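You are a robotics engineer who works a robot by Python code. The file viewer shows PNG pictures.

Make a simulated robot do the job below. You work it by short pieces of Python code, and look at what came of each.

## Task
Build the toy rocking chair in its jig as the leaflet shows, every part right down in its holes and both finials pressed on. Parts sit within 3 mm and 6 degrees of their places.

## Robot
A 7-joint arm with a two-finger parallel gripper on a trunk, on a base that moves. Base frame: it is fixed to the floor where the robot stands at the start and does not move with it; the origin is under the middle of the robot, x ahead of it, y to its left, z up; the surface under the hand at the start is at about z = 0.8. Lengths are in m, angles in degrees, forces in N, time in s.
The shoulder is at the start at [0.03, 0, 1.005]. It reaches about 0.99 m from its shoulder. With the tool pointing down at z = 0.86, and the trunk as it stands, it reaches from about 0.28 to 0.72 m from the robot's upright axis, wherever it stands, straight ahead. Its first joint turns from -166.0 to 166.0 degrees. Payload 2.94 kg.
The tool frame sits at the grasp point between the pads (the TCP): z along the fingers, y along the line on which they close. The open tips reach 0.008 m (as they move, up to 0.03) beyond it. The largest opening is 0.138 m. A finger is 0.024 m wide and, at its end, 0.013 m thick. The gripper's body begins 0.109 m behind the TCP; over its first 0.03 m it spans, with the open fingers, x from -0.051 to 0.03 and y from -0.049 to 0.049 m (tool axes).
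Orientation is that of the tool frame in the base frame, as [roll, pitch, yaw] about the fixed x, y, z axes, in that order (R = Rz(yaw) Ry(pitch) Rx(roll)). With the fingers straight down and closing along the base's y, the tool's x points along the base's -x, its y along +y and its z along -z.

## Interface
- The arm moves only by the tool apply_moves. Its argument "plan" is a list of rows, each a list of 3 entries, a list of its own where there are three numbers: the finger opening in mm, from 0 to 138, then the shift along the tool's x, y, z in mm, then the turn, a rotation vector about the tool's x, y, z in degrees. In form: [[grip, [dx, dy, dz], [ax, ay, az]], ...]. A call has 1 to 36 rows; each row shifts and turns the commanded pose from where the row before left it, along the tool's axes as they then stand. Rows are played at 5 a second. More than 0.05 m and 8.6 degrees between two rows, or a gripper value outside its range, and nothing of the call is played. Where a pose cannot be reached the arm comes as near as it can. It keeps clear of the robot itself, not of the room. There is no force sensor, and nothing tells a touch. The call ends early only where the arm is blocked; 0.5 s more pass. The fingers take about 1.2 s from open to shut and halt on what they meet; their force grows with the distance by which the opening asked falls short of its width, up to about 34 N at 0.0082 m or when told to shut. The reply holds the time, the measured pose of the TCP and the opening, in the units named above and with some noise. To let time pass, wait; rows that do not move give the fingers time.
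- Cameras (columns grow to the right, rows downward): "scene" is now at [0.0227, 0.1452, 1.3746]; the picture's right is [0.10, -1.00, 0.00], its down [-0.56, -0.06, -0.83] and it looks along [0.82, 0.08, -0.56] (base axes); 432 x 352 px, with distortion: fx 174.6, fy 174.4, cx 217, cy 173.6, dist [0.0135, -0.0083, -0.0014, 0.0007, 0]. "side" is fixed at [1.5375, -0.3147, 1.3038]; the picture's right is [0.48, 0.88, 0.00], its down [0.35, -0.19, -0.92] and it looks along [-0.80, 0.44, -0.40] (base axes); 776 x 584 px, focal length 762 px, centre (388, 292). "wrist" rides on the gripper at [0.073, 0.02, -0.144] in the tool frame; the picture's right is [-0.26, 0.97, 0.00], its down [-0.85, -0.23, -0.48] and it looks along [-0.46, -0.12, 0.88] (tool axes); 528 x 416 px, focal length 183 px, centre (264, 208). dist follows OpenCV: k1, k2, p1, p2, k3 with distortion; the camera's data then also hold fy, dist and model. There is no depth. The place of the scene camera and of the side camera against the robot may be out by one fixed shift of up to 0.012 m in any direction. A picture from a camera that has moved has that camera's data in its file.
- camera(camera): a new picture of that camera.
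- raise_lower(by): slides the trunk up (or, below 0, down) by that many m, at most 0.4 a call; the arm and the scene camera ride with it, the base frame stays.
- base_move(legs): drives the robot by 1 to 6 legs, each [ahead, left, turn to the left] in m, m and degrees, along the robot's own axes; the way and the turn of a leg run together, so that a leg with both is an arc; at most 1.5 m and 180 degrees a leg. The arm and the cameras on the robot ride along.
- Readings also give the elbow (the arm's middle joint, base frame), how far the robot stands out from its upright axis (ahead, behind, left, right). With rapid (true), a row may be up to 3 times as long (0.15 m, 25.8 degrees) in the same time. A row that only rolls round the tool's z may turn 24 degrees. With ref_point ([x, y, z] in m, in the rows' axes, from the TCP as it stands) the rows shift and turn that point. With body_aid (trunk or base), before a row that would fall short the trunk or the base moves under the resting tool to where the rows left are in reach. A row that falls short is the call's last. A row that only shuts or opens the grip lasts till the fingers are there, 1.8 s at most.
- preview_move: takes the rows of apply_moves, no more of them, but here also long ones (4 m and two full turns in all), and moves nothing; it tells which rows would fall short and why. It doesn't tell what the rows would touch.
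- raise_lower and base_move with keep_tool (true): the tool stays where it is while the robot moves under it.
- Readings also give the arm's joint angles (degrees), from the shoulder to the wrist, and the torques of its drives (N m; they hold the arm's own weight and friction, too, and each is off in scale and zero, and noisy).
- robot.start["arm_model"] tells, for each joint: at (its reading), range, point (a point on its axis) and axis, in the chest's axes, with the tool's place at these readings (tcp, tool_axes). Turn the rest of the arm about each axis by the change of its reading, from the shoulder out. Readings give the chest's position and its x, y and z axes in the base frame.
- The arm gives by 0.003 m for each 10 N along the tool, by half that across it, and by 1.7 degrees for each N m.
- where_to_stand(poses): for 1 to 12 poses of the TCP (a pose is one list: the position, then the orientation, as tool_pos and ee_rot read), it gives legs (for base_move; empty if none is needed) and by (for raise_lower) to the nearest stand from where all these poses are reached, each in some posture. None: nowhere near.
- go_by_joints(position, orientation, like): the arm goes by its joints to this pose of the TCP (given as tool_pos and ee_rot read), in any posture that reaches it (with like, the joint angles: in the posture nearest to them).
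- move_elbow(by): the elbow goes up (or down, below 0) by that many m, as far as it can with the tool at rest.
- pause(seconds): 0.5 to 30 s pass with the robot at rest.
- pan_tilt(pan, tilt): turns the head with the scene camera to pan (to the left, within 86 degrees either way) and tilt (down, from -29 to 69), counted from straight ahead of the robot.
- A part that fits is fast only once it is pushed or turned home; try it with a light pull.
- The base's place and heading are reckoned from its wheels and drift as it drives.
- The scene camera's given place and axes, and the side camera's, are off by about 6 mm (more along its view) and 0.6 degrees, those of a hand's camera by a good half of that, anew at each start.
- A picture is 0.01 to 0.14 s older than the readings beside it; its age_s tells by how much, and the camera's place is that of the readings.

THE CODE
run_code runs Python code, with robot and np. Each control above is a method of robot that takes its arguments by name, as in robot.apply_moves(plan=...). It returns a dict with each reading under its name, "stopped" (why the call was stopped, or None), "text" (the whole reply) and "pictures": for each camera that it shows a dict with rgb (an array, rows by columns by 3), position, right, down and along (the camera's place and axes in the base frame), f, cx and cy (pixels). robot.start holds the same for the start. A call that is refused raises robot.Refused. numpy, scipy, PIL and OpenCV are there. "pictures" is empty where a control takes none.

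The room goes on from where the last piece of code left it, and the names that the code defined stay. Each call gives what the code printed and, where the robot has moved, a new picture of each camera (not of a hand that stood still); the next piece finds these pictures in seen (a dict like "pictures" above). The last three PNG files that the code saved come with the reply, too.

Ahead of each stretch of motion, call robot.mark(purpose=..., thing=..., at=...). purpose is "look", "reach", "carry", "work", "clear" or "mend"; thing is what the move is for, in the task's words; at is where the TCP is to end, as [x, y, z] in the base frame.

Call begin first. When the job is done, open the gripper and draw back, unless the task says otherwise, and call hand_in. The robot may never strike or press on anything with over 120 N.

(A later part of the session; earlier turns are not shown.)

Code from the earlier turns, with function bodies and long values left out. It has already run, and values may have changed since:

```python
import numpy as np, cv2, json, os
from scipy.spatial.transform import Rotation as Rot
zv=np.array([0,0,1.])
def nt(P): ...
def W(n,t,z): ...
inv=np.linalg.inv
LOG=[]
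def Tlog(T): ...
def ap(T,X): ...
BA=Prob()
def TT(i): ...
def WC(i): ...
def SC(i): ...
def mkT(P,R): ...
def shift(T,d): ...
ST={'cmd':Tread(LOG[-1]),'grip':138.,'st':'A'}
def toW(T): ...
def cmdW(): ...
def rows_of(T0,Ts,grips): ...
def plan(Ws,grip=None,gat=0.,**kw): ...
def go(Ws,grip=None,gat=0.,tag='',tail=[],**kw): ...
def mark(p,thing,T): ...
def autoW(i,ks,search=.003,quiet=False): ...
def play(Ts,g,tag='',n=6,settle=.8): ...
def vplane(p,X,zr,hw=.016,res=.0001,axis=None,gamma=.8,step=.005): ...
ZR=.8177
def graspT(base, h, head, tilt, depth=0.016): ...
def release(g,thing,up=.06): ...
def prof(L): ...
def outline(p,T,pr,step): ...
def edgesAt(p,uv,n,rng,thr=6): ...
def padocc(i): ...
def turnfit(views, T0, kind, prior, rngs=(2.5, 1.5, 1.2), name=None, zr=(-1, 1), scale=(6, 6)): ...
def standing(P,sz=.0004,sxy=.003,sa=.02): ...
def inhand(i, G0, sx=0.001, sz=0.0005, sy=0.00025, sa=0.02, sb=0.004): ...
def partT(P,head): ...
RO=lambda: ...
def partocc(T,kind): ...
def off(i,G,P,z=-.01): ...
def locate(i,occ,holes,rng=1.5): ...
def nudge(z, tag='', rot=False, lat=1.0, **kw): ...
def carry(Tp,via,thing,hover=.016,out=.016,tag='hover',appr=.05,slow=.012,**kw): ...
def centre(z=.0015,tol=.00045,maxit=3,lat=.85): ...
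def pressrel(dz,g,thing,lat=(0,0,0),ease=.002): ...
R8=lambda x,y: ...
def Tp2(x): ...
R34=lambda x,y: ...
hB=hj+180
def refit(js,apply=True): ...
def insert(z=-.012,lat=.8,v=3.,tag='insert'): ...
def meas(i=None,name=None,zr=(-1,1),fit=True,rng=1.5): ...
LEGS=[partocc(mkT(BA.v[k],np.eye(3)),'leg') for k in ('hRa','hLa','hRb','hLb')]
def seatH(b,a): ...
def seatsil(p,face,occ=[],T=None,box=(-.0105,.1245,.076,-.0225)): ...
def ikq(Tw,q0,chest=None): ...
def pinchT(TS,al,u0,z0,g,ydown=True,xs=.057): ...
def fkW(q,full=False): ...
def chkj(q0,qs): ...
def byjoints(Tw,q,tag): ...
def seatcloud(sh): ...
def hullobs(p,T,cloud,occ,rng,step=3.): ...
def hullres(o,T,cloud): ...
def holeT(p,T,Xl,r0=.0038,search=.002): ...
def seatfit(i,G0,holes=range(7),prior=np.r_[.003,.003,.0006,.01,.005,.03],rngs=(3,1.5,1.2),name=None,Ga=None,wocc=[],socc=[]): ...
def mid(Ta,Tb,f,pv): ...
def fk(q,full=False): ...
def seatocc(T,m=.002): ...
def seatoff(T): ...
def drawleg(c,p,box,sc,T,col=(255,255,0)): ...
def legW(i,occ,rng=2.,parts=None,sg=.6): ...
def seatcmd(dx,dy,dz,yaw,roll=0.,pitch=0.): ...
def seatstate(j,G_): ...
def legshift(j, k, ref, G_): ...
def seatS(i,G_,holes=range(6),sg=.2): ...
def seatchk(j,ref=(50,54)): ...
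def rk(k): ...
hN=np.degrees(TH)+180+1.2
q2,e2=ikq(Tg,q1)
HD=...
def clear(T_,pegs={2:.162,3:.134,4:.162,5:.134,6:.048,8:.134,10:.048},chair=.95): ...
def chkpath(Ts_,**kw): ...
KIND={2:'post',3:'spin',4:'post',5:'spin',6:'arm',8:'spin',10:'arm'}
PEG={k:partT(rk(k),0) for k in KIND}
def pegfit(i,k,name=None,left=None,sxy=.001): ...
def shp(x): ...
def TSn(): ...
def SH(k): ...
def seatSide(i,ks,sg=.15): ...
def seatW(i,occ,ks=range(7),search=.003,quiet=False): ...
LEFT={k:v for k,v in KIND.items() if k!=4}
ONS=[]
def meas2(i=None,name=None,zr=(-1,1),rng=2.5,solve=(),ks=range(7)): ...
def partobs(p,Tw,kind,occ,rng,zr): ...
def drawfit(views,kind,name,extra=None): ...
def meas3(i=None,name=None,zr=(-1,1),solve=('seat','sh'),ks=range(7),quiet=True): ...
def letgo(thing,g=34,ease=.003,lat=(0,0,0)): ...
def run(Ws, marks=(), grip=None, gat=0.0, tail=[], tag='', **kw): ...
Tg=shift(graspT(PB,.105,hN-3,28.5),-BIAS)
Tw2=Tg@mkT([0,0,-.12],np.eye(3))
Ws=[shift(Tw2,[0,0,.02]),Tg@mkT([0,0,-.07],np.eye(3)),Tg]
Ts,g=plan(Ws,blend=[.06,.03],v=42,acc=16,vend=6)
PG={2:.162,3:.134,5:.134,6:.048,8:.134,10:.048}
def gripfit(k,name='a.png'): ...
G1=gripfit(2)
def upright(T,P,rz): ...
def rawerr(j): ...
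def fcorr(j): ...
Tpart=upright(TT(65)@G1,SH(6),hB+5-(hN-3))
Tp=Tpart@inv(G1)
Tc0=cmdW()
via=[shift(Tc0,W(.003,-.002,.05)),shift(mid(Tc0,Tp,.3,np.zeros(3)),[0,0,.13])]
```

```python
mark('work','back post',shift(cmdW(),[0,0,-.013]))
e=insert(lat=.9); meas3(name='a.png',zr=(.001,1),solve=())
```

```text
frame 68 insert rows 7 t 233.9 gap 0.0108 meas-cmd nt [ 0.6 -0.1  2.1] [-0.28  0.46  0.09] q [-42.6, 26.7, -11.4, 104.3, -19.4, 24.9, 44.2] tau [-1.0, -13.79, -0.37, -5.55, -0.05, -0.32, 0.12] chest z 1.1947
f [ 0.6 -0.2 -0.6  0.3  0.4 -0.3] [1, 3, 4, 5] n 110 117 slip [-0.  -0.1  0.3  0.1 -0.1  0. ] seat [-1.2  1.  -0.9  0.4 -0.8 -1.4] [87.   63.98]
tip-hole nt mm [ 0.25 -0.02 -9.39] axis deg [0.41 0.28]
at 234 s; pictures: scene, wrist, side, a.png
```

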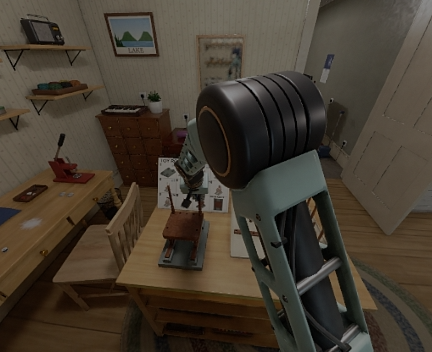

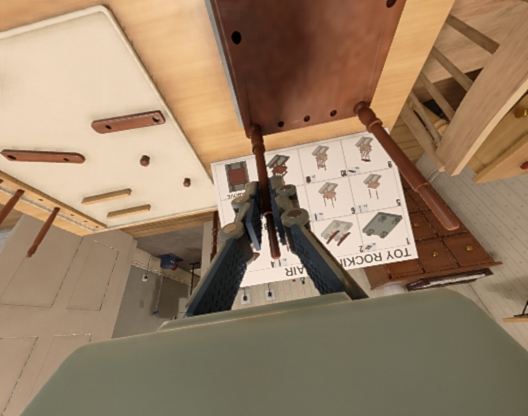

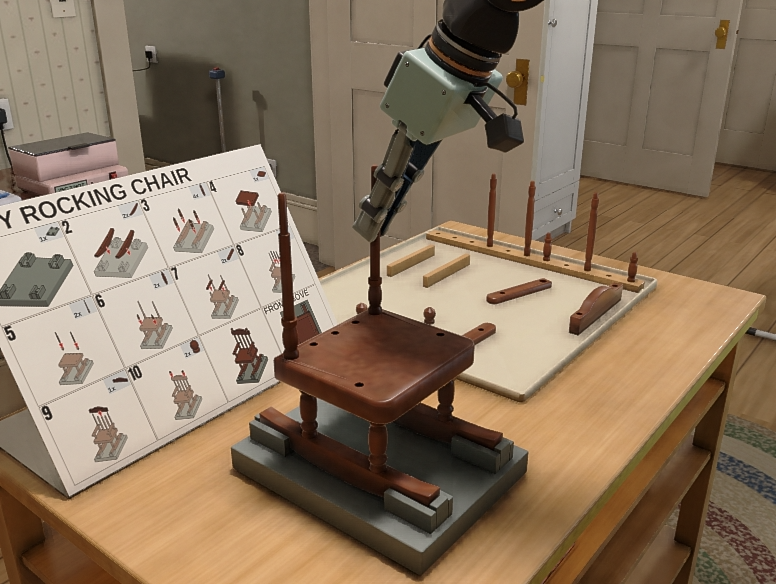

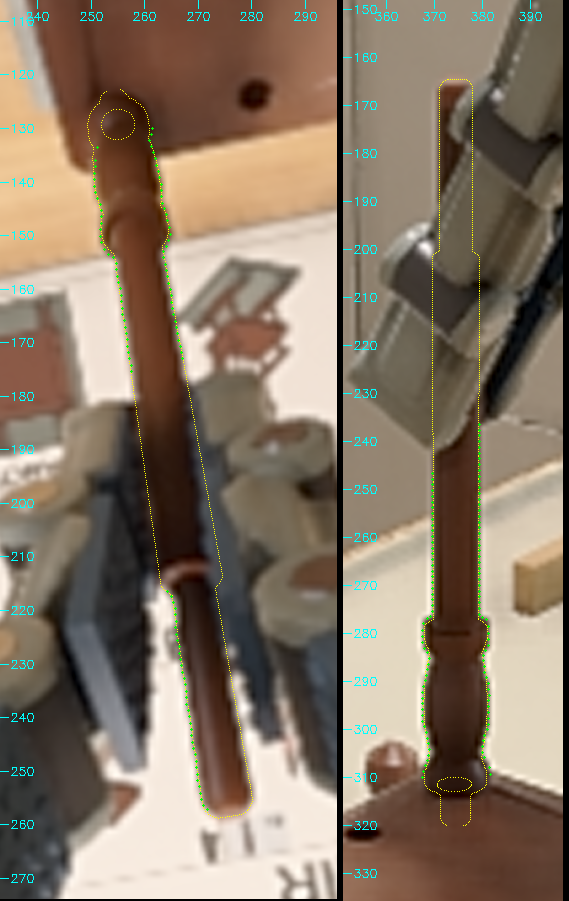

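```python
ONS.append((partT(SH(6),0),'post'))
def goq(Ws,grip=None,gat=0.,pre=[],**kw):
    # rows only, no pause and no measuring
    Ts,g=plan(Ws,grip,gat,**kw); rows=rows_of(ST['cmd'],Ts,g); r=robot.apply_moves(plan=rows)
    if r['stopped']: print('STOPPED',r['stopped'])
    ST['cmd']=Ts[-1].copy(); ST['grip']=g[-1]; ST['r']=r; return r
PB=rk(6); Tg=graspT(PB,.025,hN-3,5); print(ikq(Tg,q2))
Tc0=shift(cmdW(),[0,0,.003]); Tw1=Tc0@mkT([0,0,-.095],np.eye(3))
letgo('back post',ease=.002); goq([Tw1],v=36,acc=10,vend=24)
Ws=[Tg@mkT([0,0,-.19],np.eye(3)),Tg]
Ts,g=plan(Ws,blend=.06,v=42,acc=16,vend=6); PG={3:.134,5:.134,8:.134,10:.048}
print([chkpath([toW(T_)],pegs=PG)['rack'] for T_ in Ts])
mark('reach','arm post',Tg)
e=go([Ws[0],shift(Tg,[0,0,0])@mkT([0,0,-.05],np.eye(3))],blend=.06,v=42,acc=16,vend=12,tag='pre arm1')
i=len(LOG)-1
autoW(i,['a1s','c_b'],search=.003); BA.solve(['f%d'%i]); PEG[6]=pegfit(i,6,name='a.png',left=LEFT)
```

```text
(array([ 25.54596254,  67.91264471,   0.19949547,  57.00471042,   2.35397028,  50.56603275, -25.02391136]), np.float64(0.00029426409953181576))
[0.534, 0.509, 0.468, 0.428, 0.387, 0.347, 0.307, 0.267, 0.228, 0.19, 0.153, 0.12, 0.092, 0.078, 0.068, 0.042, 0.032, 0.029, 0.026, 0.025, 0.023, 0.02, 0.018]
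frame 69 pre arm1 rows 20 t 241.5 gap 0.0335 meas-cmd nt [ 1.6 -0.9 -0. ] [ 0.04 -0.07 -0.07] q [20.4, 62.3, -10.6, 60.2, 14.1, 54.1, -30.9] tau [-0.62, -23.12, -1.02, -6.9, 0.0, -0.14, 0.11] chest z 1.1942
69 a1s [ 0.3 -0.1] d 7.9 rms 0.05 36
c_b none
turnfit n [35, 37] sd [ 0.44  0.36  0.36 10.09 11.37] bias px [-0.07 -0.04]
6 base [0.2 0.5 0.2] axis [-0.19 -0.73]
at 241 s; pictures: scene, wrist, side, a.png
```

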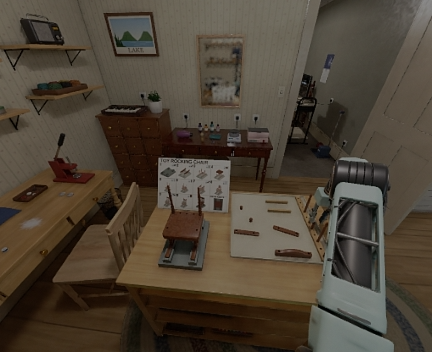

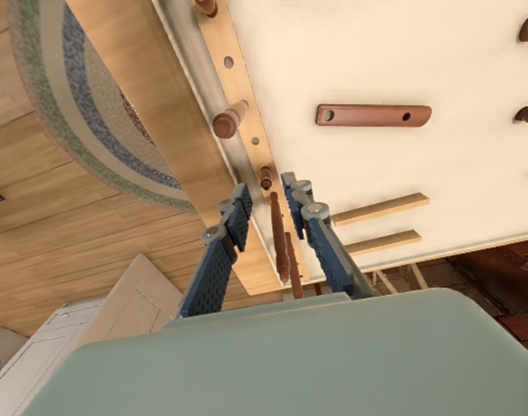

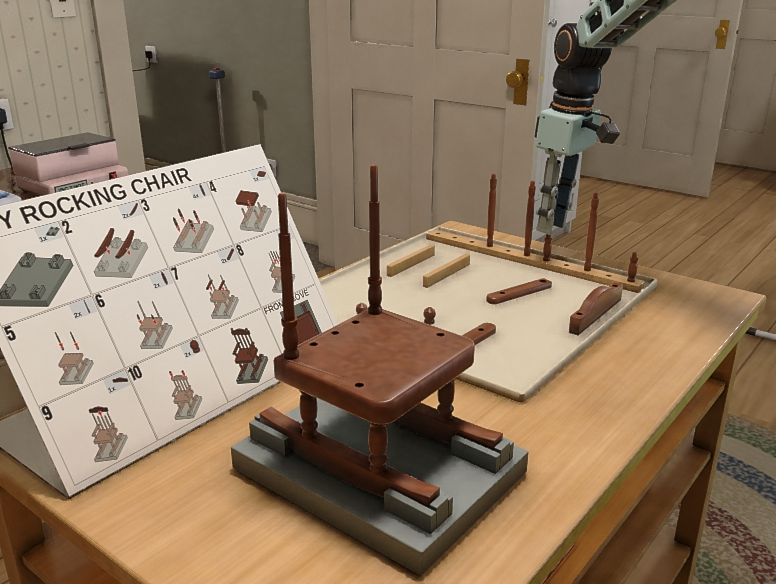

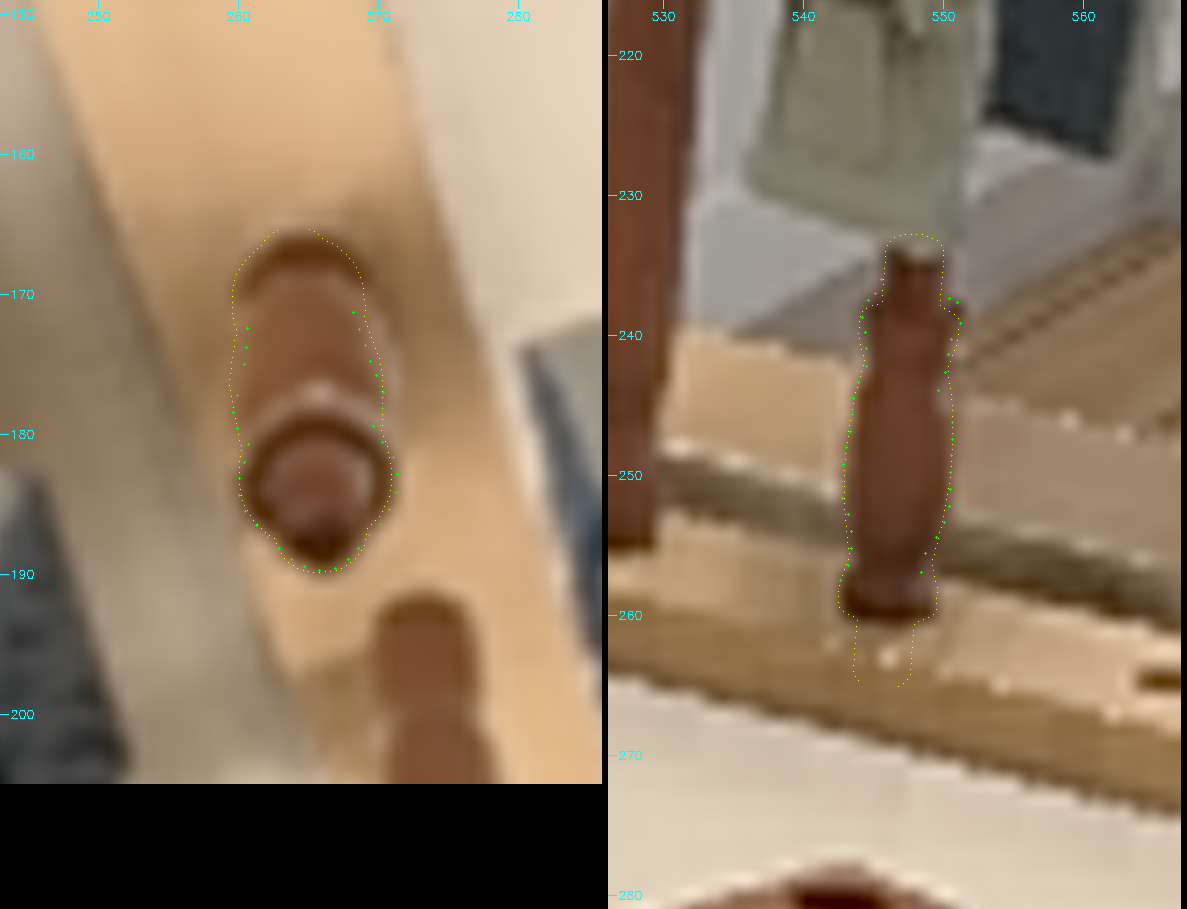

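```python
PB=(PEG[6][:3,3]+ap(PEG[6],[0,0,.04]))/2; PB[2]=ZR
Tg=graspT(PB,.025,hN-3,5); Tgc=shift(Tg,-.6*(TT(69)[:3,3]-cmdW()[:3,3]))
e=go([Tgc],v=16,acc=8,vend=5,tail=[34,0],tag='grip arm1'); G1=gripfit(6)
```

```text
frame 70 grip arm1 rows 8 t 244.5 gap 0.0138 meas-cmd nt [-0.1  0.1  0.3] [ 0.02 -0.06 -0.07] q [20.9, 68.5, -10.0, 56.2, 14.3, 51.8, -30.6] tau [-0.43, -23.46, -0.58, -6.91, 0.01, -0.16, 0.05] chest z 1.1942
G0 [ 3.1  0.8 38.2]
turnfit n [16, 0] sd [ 0.75  0.37  0.48  6.99 14.82] bias px [0.06 0.  ]
[-0.2  0.9  0.1  1.6 -5.9 -0. ]
at 245 s; pictures: scene, wrist, side, a.png
```

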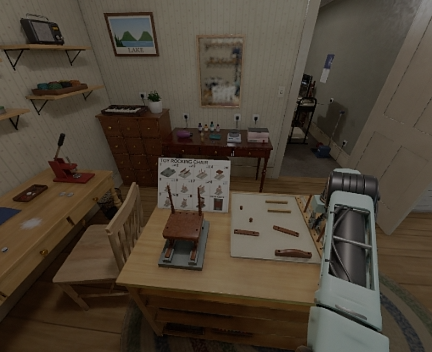

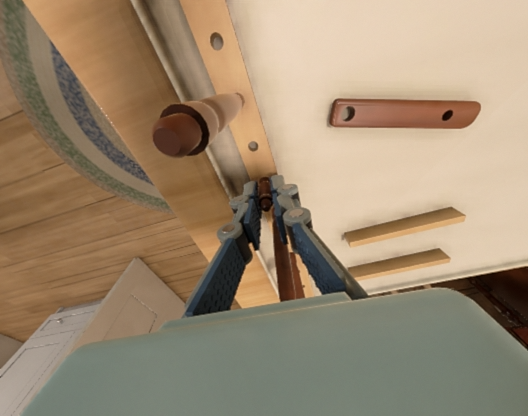

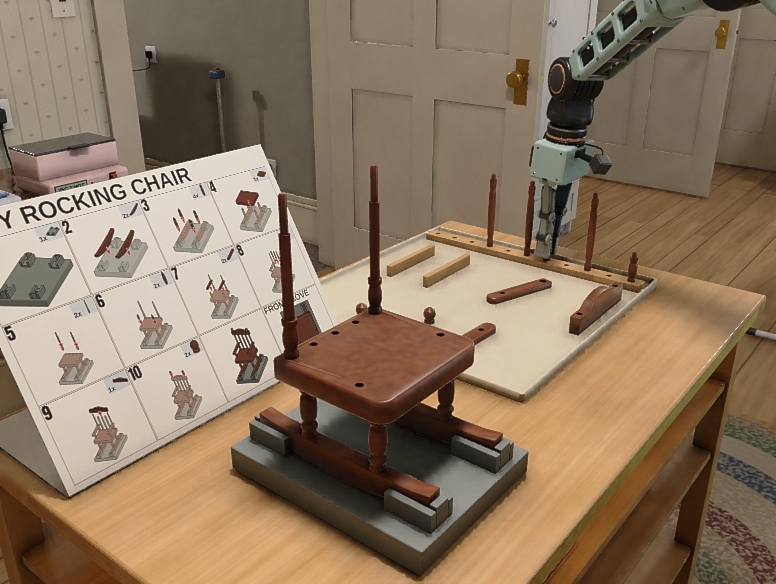

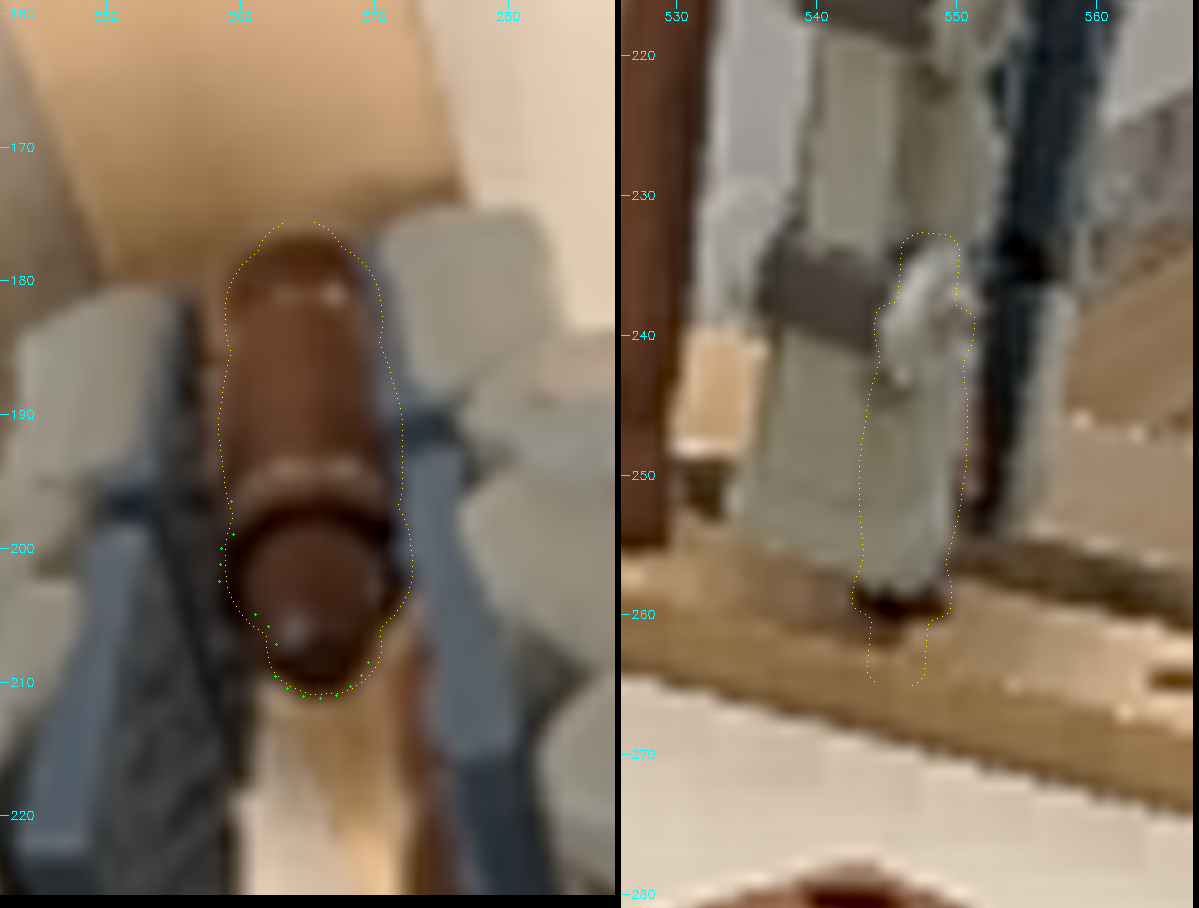

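```python
def clearP(Ts_,G_=None,posts=((2,.162),(6,.162))):
    # least distance of hand points to the pegs on the seat
    best=9
    for T_ in Ts_:
        P_=ap(T_,HD)
        for k,h in posts:
            B_=SH(k); best=min(best,np.min(np.hypot(np.linalg.norm(P_[:,:2]-B_[:2],axis=1),np.maximum(0,P_[:,2]-B_[2]-h))))
    return round(best,3)
Tpart=upright(TT(70)@G1,SH(0),hB+10-(hN-3)); Tp=Tpart@inv(G1); print(ikq(Tp,q2)[0].round(0))
Tc0=cmdW(); v2=mid(Tc0,Tp,.5,np.zeros(3)); v2[:3,3]=W(.89,-.09,1.03); via=[shift(Tc0,W(.002,-.003,.05)),v2]
Tt_,_=plan(via+[shift(Tp,[0,0,.065]),shift(Tp,[0,0,.015])],blend=[.02,.12,.04]); print(clearP([toW(T_) for T_ in Tt_]),chkpath([toW(T_) for T_ in Tt_],pegs={3:.134,5:.134,8:.134,10:.048}))
e=carry(Tp,via,'arm post',hover=.015,blend=[.02,.12,.04])
LEFT.pop(6); CUR=dict(G=G1,kind='arm',k=0); meas3(name='a.png')
```

```text
[-43.  44.   1.  81.  -4.  51.  36.]
0.048 {'rack': 0.022, 'leaf': 0.273, 'chair': 0.018, 'z': 0.833}
frame 71 hover rows 30 t 251.6 gap 0.0138 meas-cmd nt [-0.3  0.9  1.1] [0.02 0.08 0.17] q [-48.3, 43.2, -7.7, 79.9, 3.0, 52.6, 30.8] tau [-0.5, -20.21, -0.89, -7.1, -0.13, -0.16, 0.06] chest z 1.1935
f [ 0.3 -0.   0.1 -0.   0.1  0.2] [1] n 17 15 slip [ 0.2  0.1  0.   0.5 -0.2  0. ] seat [-1.2  1.  -0.9  0.2 -0.8 -1.4] [86.99 63.98]
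tip-hole nt mm [-0.73  0.99  6.01] axis deg [ 0.06 -0.04]
at 252 s; pictures: scene, wrist, side, a.png
```

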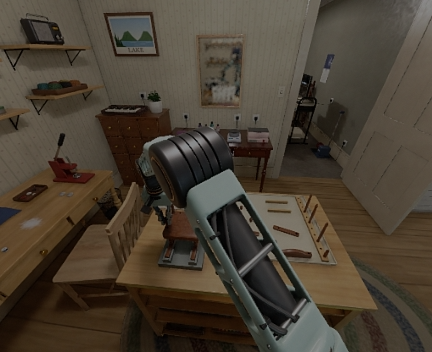

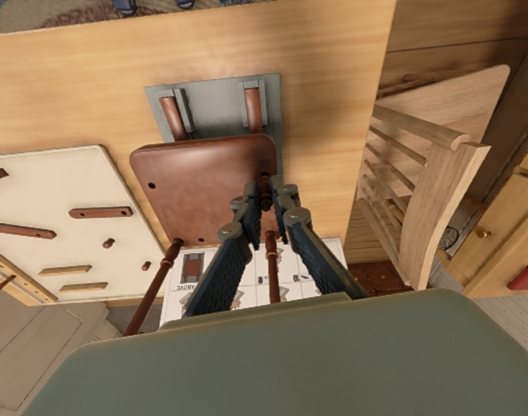

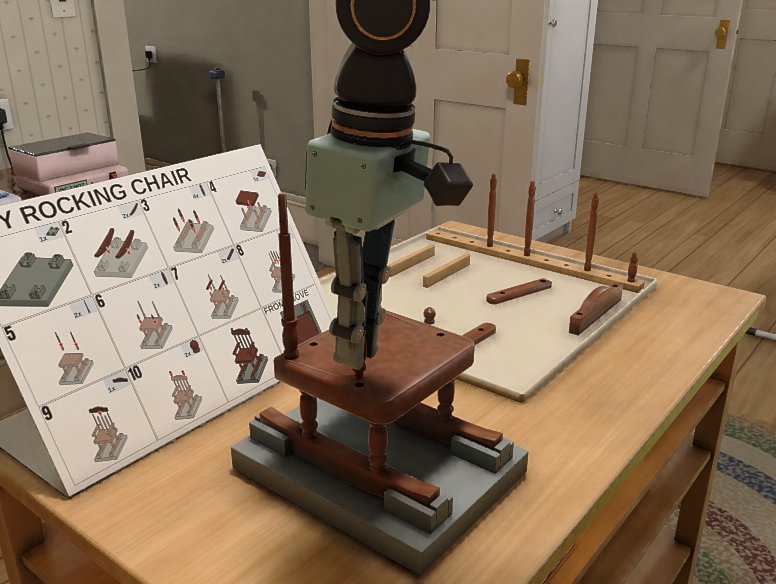

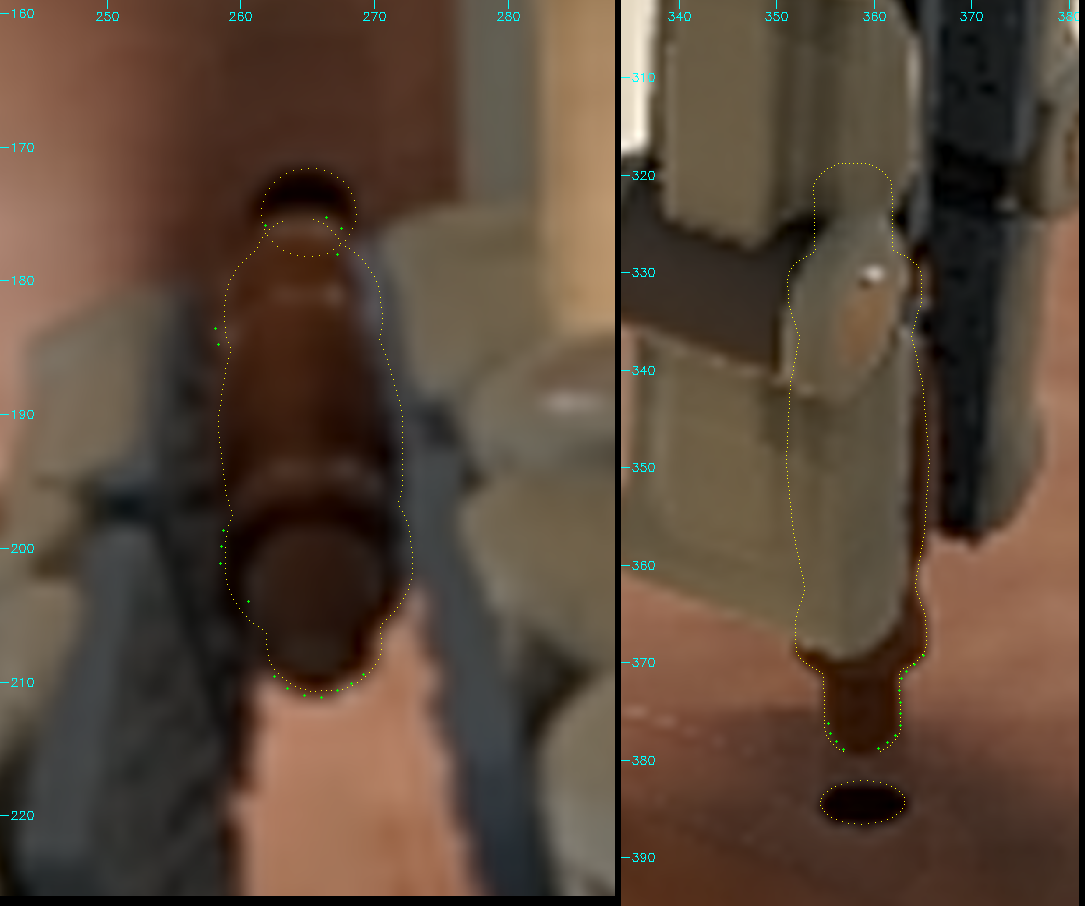

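```python
def chairocc(): return RO()+list(LEGS)+[seatocc(TSn(),.003)]+[partocc(T_,k_) for T_,k_ in ONS]
def meas4(name='a.png',**kw):
    i=len(LOG)-1; locate(i,chairocc()+[partocc(TT(i)@CUR['G'],CUR['kind'])],[],rng=2.5); meas3(name=name,**kw)
meas4(name=None)
e=nudge(.002,'arm1 low'); meas4()
```

```text
f [ 0.3  0.4 -0.5 -0.6 -0.7  1.2] [1] n 20 16 slip [ 0.4  0.2 -0.   1.2 -2.3 -0. ] seat [-1.2  1.  -0.9  0.2 -0.7 -1.4] [86.99 63.98]
tip-hole nt mm [-0.41  0.61  6.54] axis deg [-0.03 -0.01]
frame 72 arm1 low rows 3 t 253.3 gap 0.0138 meas-cmd nt [ 0.5 -0.1  0.5] [-0.05  0.13  0.15] q [-48.3, 43.6, -7.7, 80.1, 3.0, 52.1, 30.9] tau [-0.17, -20.27, -0.91, -7.0, -0.07, -0.15, 0.06] chest z 1.1935
f [ 0.1 -0.2 -0.7  0.2 -0.3  0.5] [1] n 14 9 slip [ 0.4  0.2  0.   1.5 -2.5 -0. ] seat [-1.2  1.  -0.9  0.2 -0.6 -1.4] [86.99 63.98]
tip-hole nt mm [ 0.44 -0.37  1.62] axis deg [-0.01 -0.01]
at 253 s; pictures: scene, wrist, side, a.png
```

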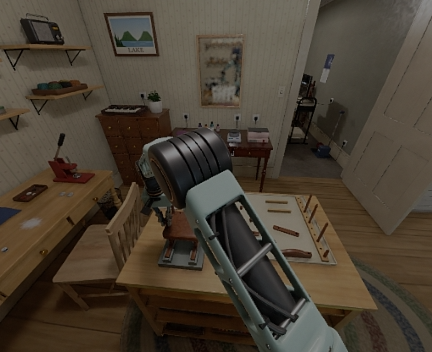

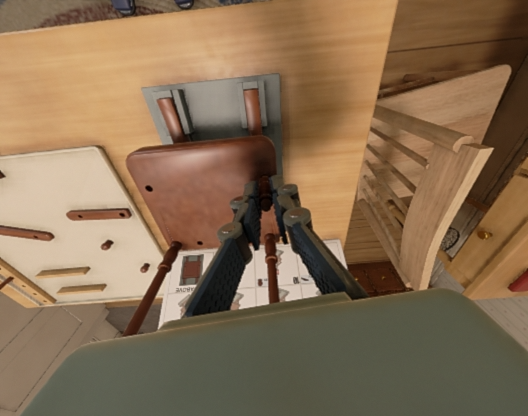

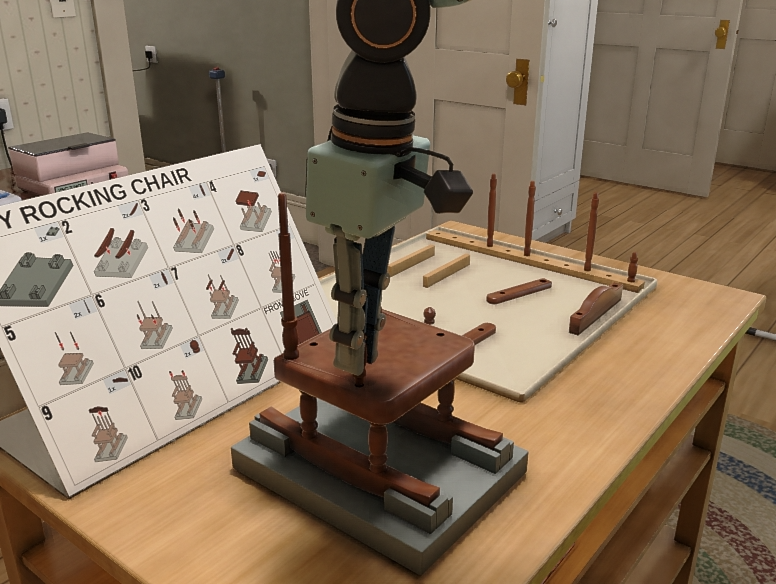

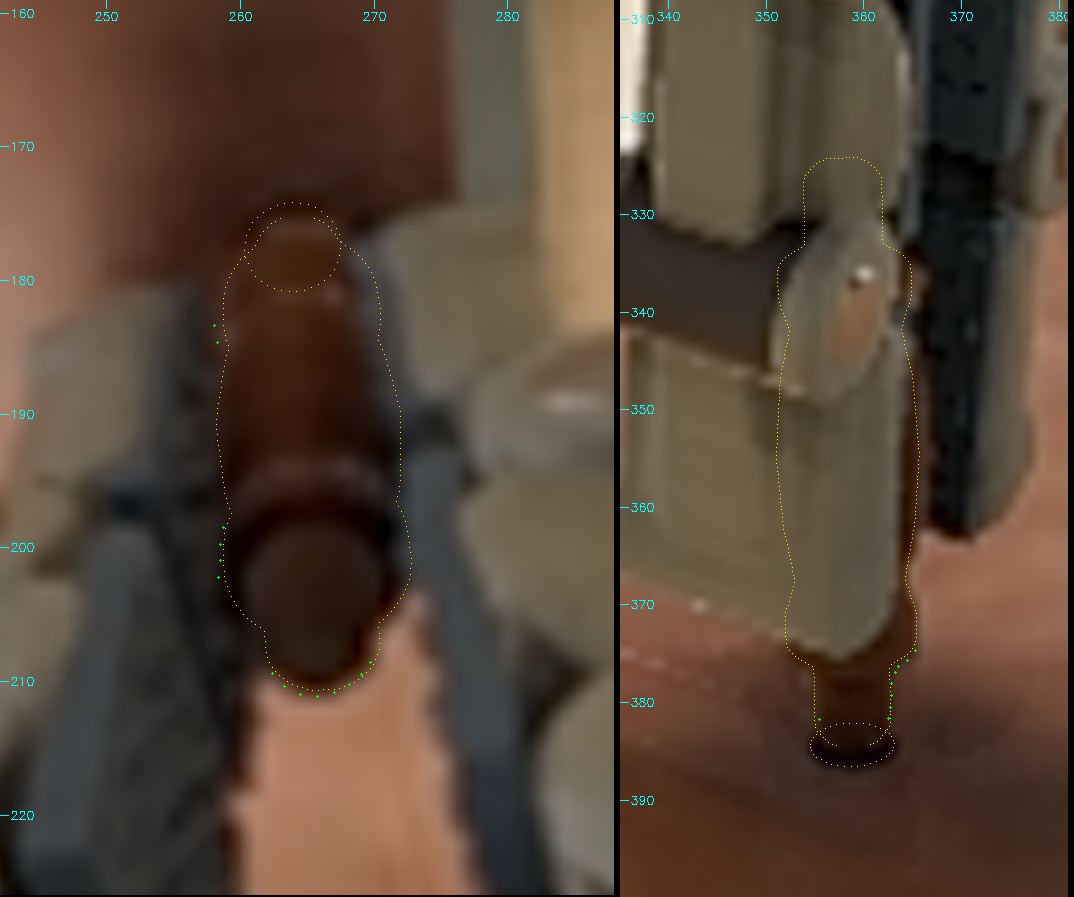

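```python
mark('work','arm post',shift(cmdW(),[0,0,-.013]))
e=insert(lat=.6); meas4(zr=(.001,1),solve=())
```

```text
frame 73 insert rows 7 t 255.9 gap 0.0138 meas-cmd nt [0.  0.4 2.4] [-0.01  0.09  0.17] q [-48.2, 44.6, -7.6, 80.4, 3.1, 50.7, 30.9] tau [-0.71, -18.36, -0.29, -5.51, -0.08, -0.26, 0.02] chest z 1.1935
f [ 0.3 -0.  -1.2 -0.4 -0.4  0.9] [1] n 12 0 slip [0.1 0.  0.  0.2 0.8 0. ] seat [-1.2  1.  -0.9  0.2 -0.6 -1.4] [86.99 63.98]
tip-hole nt mm [-0.36  0.11 -9.58] axis deg [0.15 0.02]
at 256 s; pictures: scene, wrist, side, a.png
```

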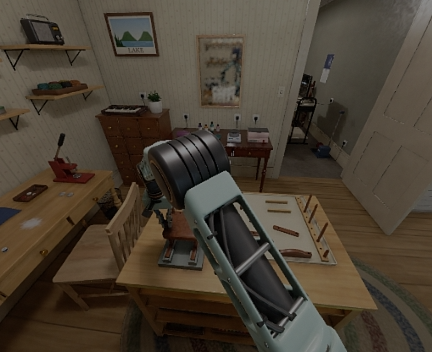

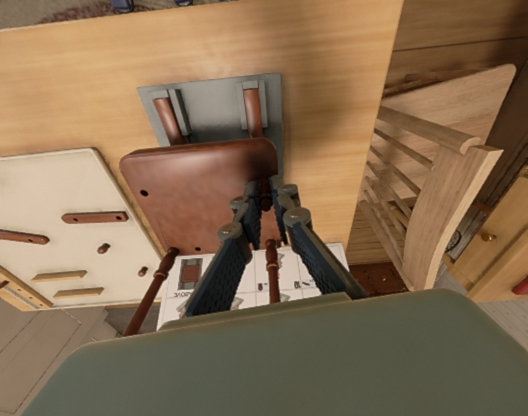

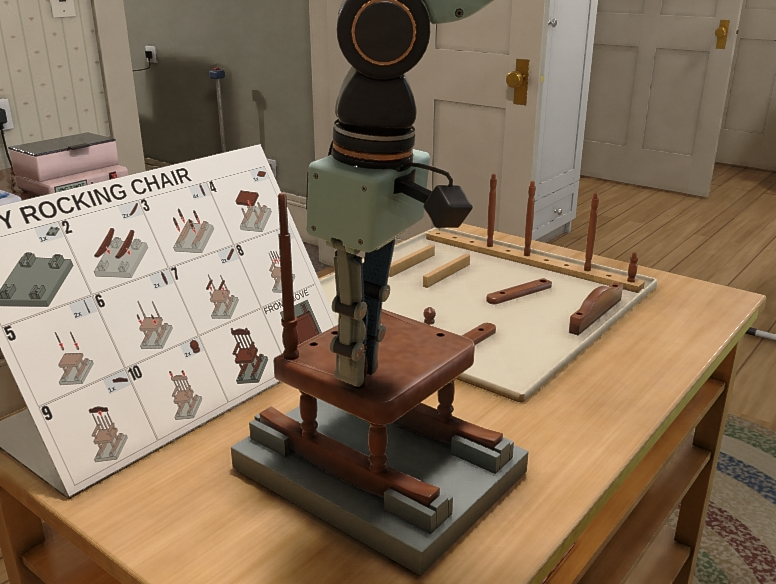

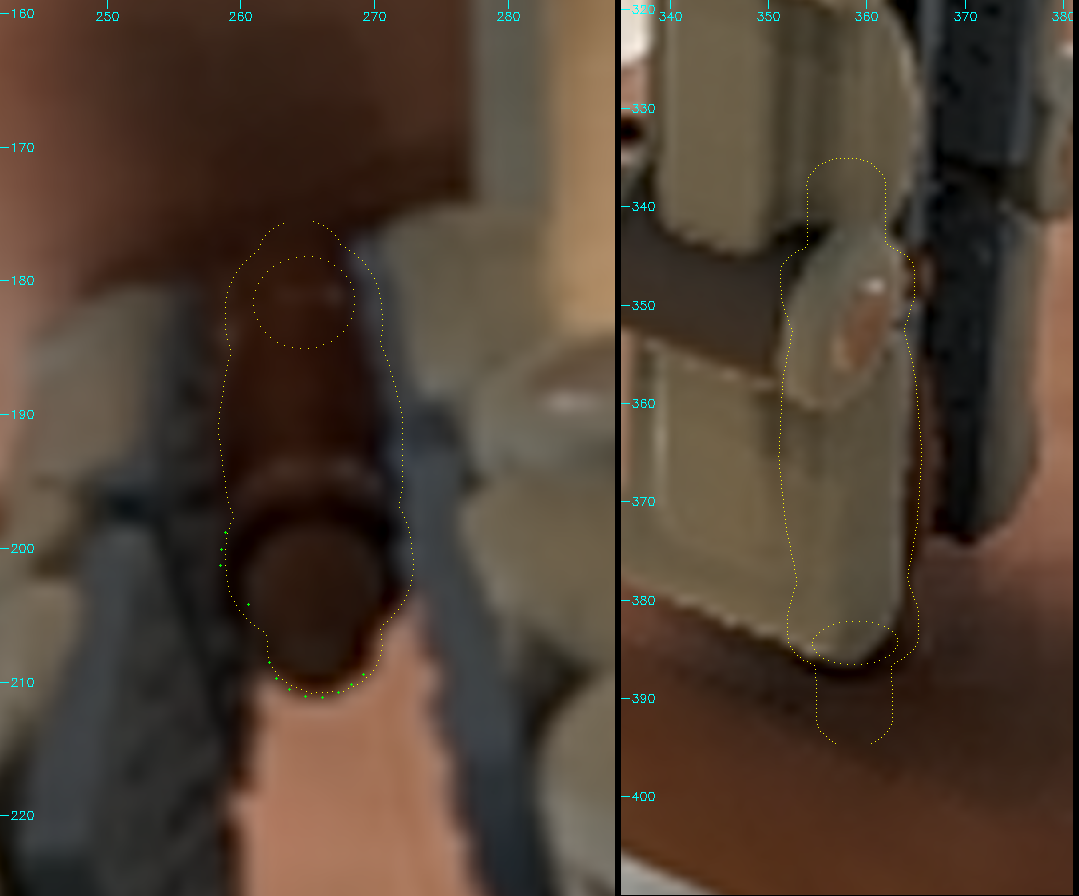

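```python
ONS.append((partT(SH(0),0),'arm'))
PB=(PEG[10][:3,3]+ap(PEG[10],[0,0,.04]))/2; PB[2]=ZR; Tg=graspT(PB,.025,hN-3,3); print(ikq(Tg,q2))
letgo('arm post',ease=.002); Tw1=shift(cmdW(),W(.006,0,.065)); goq([Tw1],v=30,acc=10,vend=24)
v2=mid(Tw1,Tg,.35,np.zeros(3)); v2[2,3]=Tw1[2,3]
Ws=[v2,shift(Tg,[0,0,.11]),Tg]
Ts,g=plan(Ws,blend=[.1,.05],v=42,acc=16,vend=5); print(clearP([toW(T_) for T_ in Ts]),chkpath([toW(T_) for T_ in Ts],pegs={3:.134,5:.134,8:.134}))
mark('reach','arm post',Tg)
e=go(Ws,blend=[.1,.05],v=42,acc=16,vend=5,tail=[34,0],tag='grip arm2'); G1=gripfit(10)
```

```text
(array([ 33.04009997,  50.92959451,   0.8860876 ,  94.05216176,   1.55067414,  32.49060994, -31.90886383]), np.float64(0.001770797407976392))
0.07 {'rack': 0.036, 'leaf': 0.304, 'chair': 0.067, 'z': 0.825}
frame 74 grip arm2 rows 27 t 265.1 gap 0.0136 meas-cmd nt [-0.7 -0.7 -0.5] [-0.17 -0.16 -0.11] q [24.0, 51.7, -11.5, 93.8, 18.9, 34.2, -44.6] tau [-0.17, -19.84, -1.35, -4.92, -0.02, -0.19, 0.11] chest z 1.1934
G0 [ 1.4 -0.9 37.4]
turnfit n [13, 0] sd [ 0.74  0.36  0.48  6.85 14.57] bias px [-0.04  0.  ]
[ 0.3 -0.9 -0.  -4.8  4.1 -0. ]
at 265 s; pictures: scene, wrist, side, a.png
```

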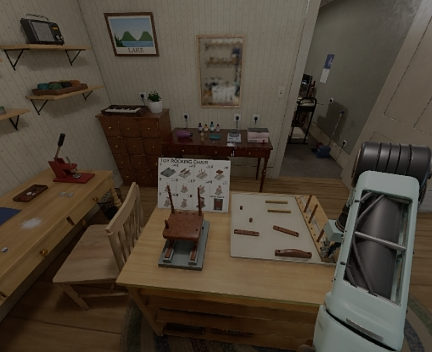

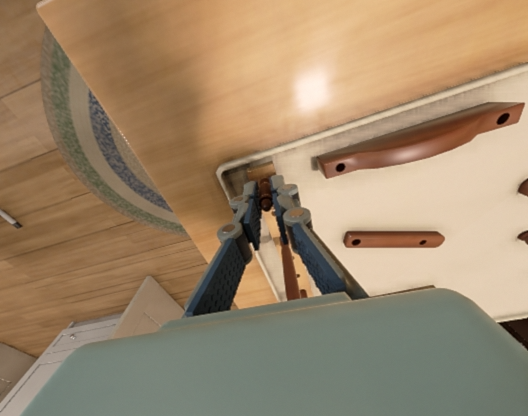

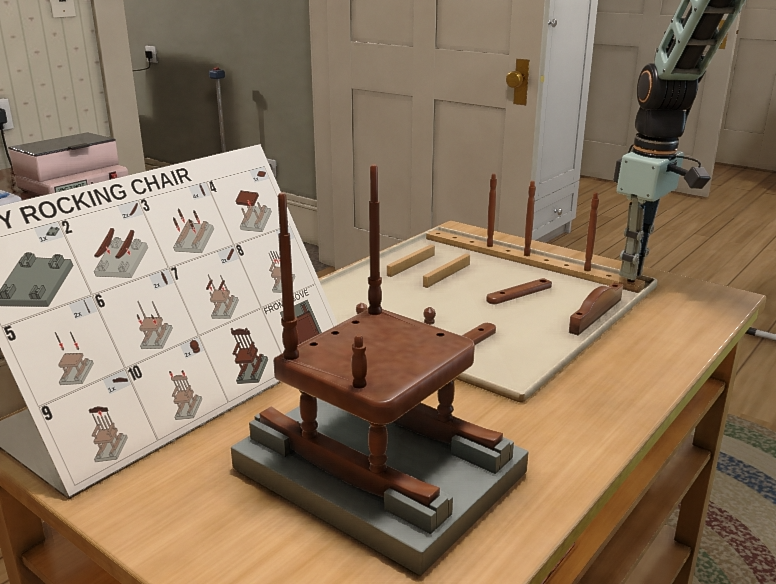

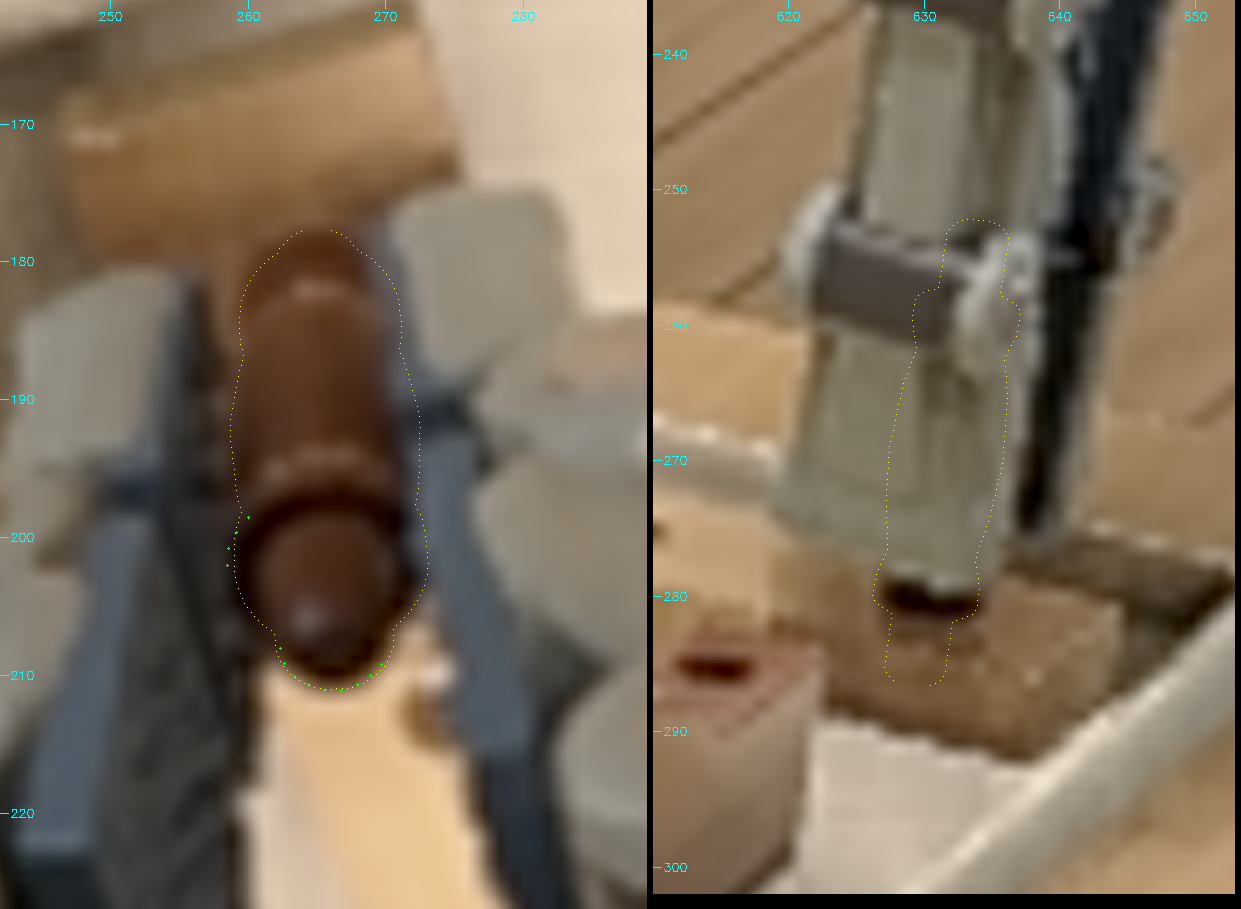

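```python
Tpart=upright(TT(74)@G1,SH(1),hB+8-(hN-3)); Tp=Tpart@inv(G1); print(ikq(Tp,q2)[0].round(0))
BIAS=W(.0003,0,.0005)
Tc0=cmdW(); v2=mid(Tc0,Tp,.55,np.zeros(3)); v2[:3,3]=W(.905,-.04,1.03); via=[shift(Tc0,W(.001,-.003,.06)),v2]
Tt_,_=plan(via+[shift(Tp,[0,0,.065]),shift(Tp,[0,0,.015])],blend=[.02,.12,.04]); print(clearP([toW(T_) for T_ in Tt_]),chkpath([toW(T_) for T_ in Tt_],pegs={3:.134,5:.134,8:.134}))
e=carry(Tp,via,'arm post',hover=.0135,blend=[.02,.12,.04])
LEFT.pop(10); CUR=dict(G=G1,kind='arm',k=1); meas4()
```

```text
[-31.  35.   2.  97.  -3.  45.  26.]
0.042 {'rack': 0.041, 'leaf': 0.281, 'chair': 0.018, 'z': 0.833}
frame 75 hover rows 27 t 271.6 gap 0.0136 meas-cmd nt [0.4 0.3 0.4] [-0.2   0.11  0.07] q [-39.3, 34.2, -9.7, 97.2, 6.5, 46.6, 18.8] tau [-0.35, -17.39, -0.7, -6.44, -0.07, -0.13, 0.08] chest z 1.1931
f [ 0.1  0.1 -0.1  0.1  0.1 -0.3] [] n 18 11 slip [ 0.6  0.4  0.1  1.9 -1.6 -0. ] seat [-1.2  1.  -0.9  0.1 -0.4 -1.4] [86.98 63.97]
tip-hole nt mm [0.86 0.43 3.57] axis deg [-0.03  0.11]
at 272 s; pictures: scene, wrist, side, a.png
```

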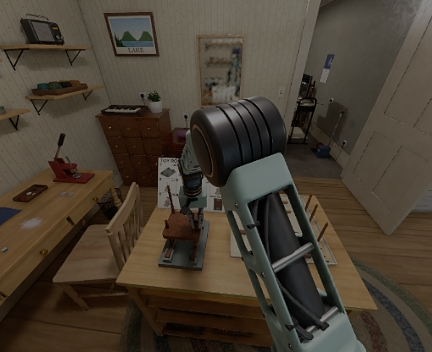

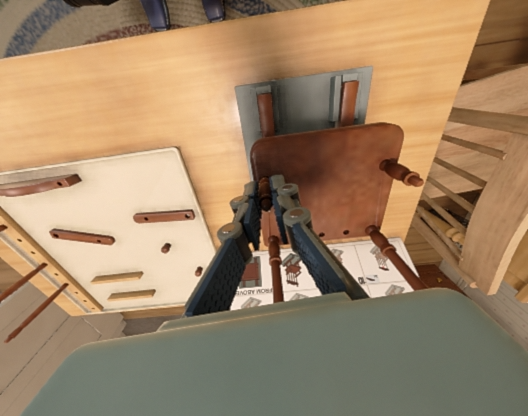

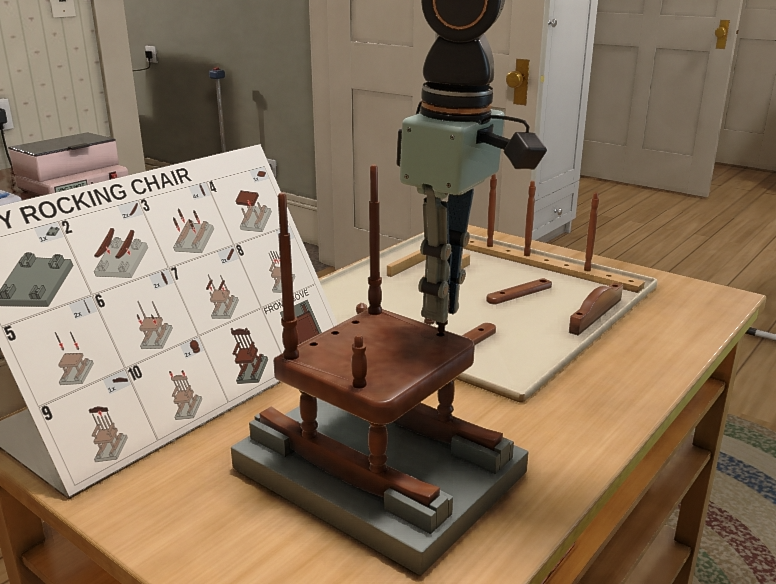

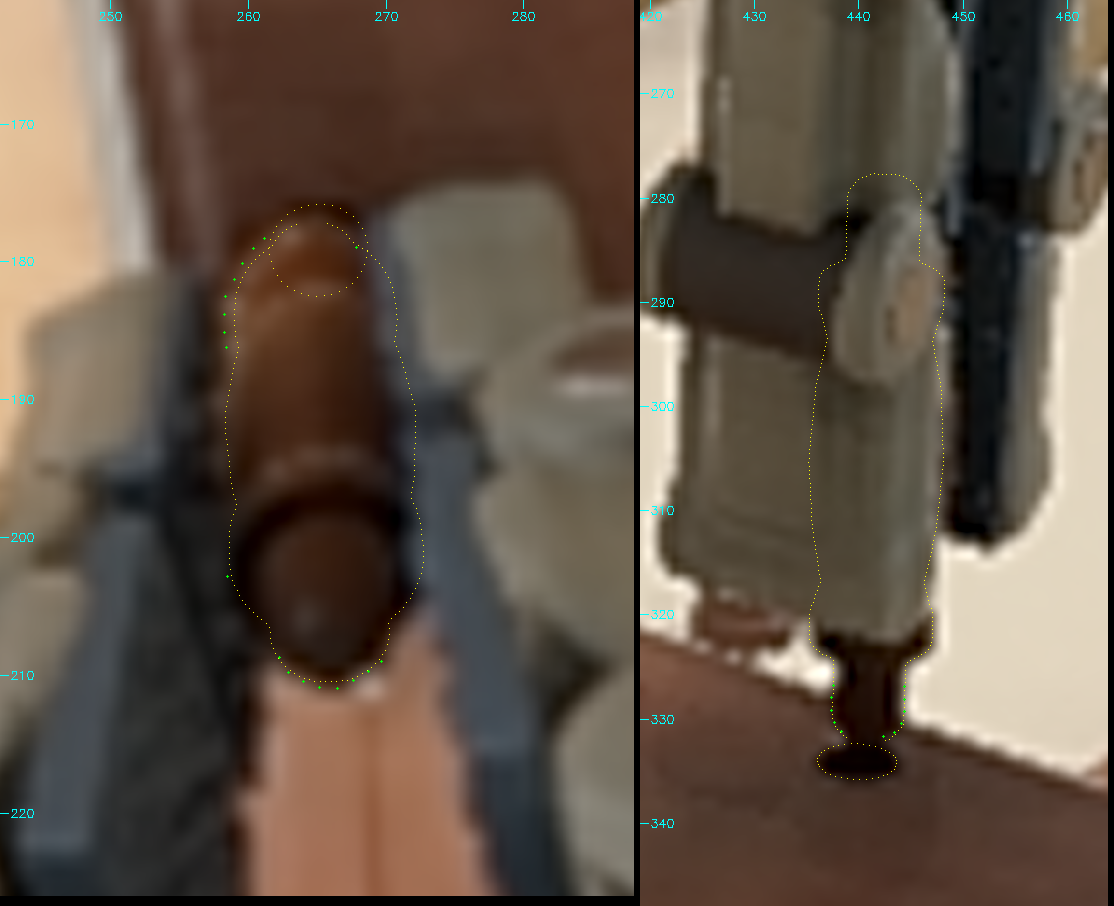

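```python
mark('work','arm post',shift(cmdW(),[0,0,-.015]))
e=insert(lat=.95); meas4(zr=(.001,1),solve=())
```

```text
frame 76 insert rows 7 t 274.2 gap 0.0136 meas-cmd nt [ 1.3 -1.1  2.8] [-0.32  0.15  0.19] q [-39.2, 35.6, -9.5, 97.4, 6.6, 44.9, 18.8] tau [-0.75, -15.33, -0.24, -5.36, 0.06, -0.25, 0.06] chest z 1.1931
f [ 0.  -0.6  0.2  0.6 -0.1 -0.1] [] n 12 0 slip [ 0.3  0.1 -0.  -1.   2.9  0. ] seat [-1.2  1.  -0.9  0.1 -0.4 -1.4] [86.98 63.97]
tip-hole nt mm [  0.38  -1.   -10.03] axis deg [0.32 0.31]
at 274 s; pictures: scene, wrist, side, a.png
```

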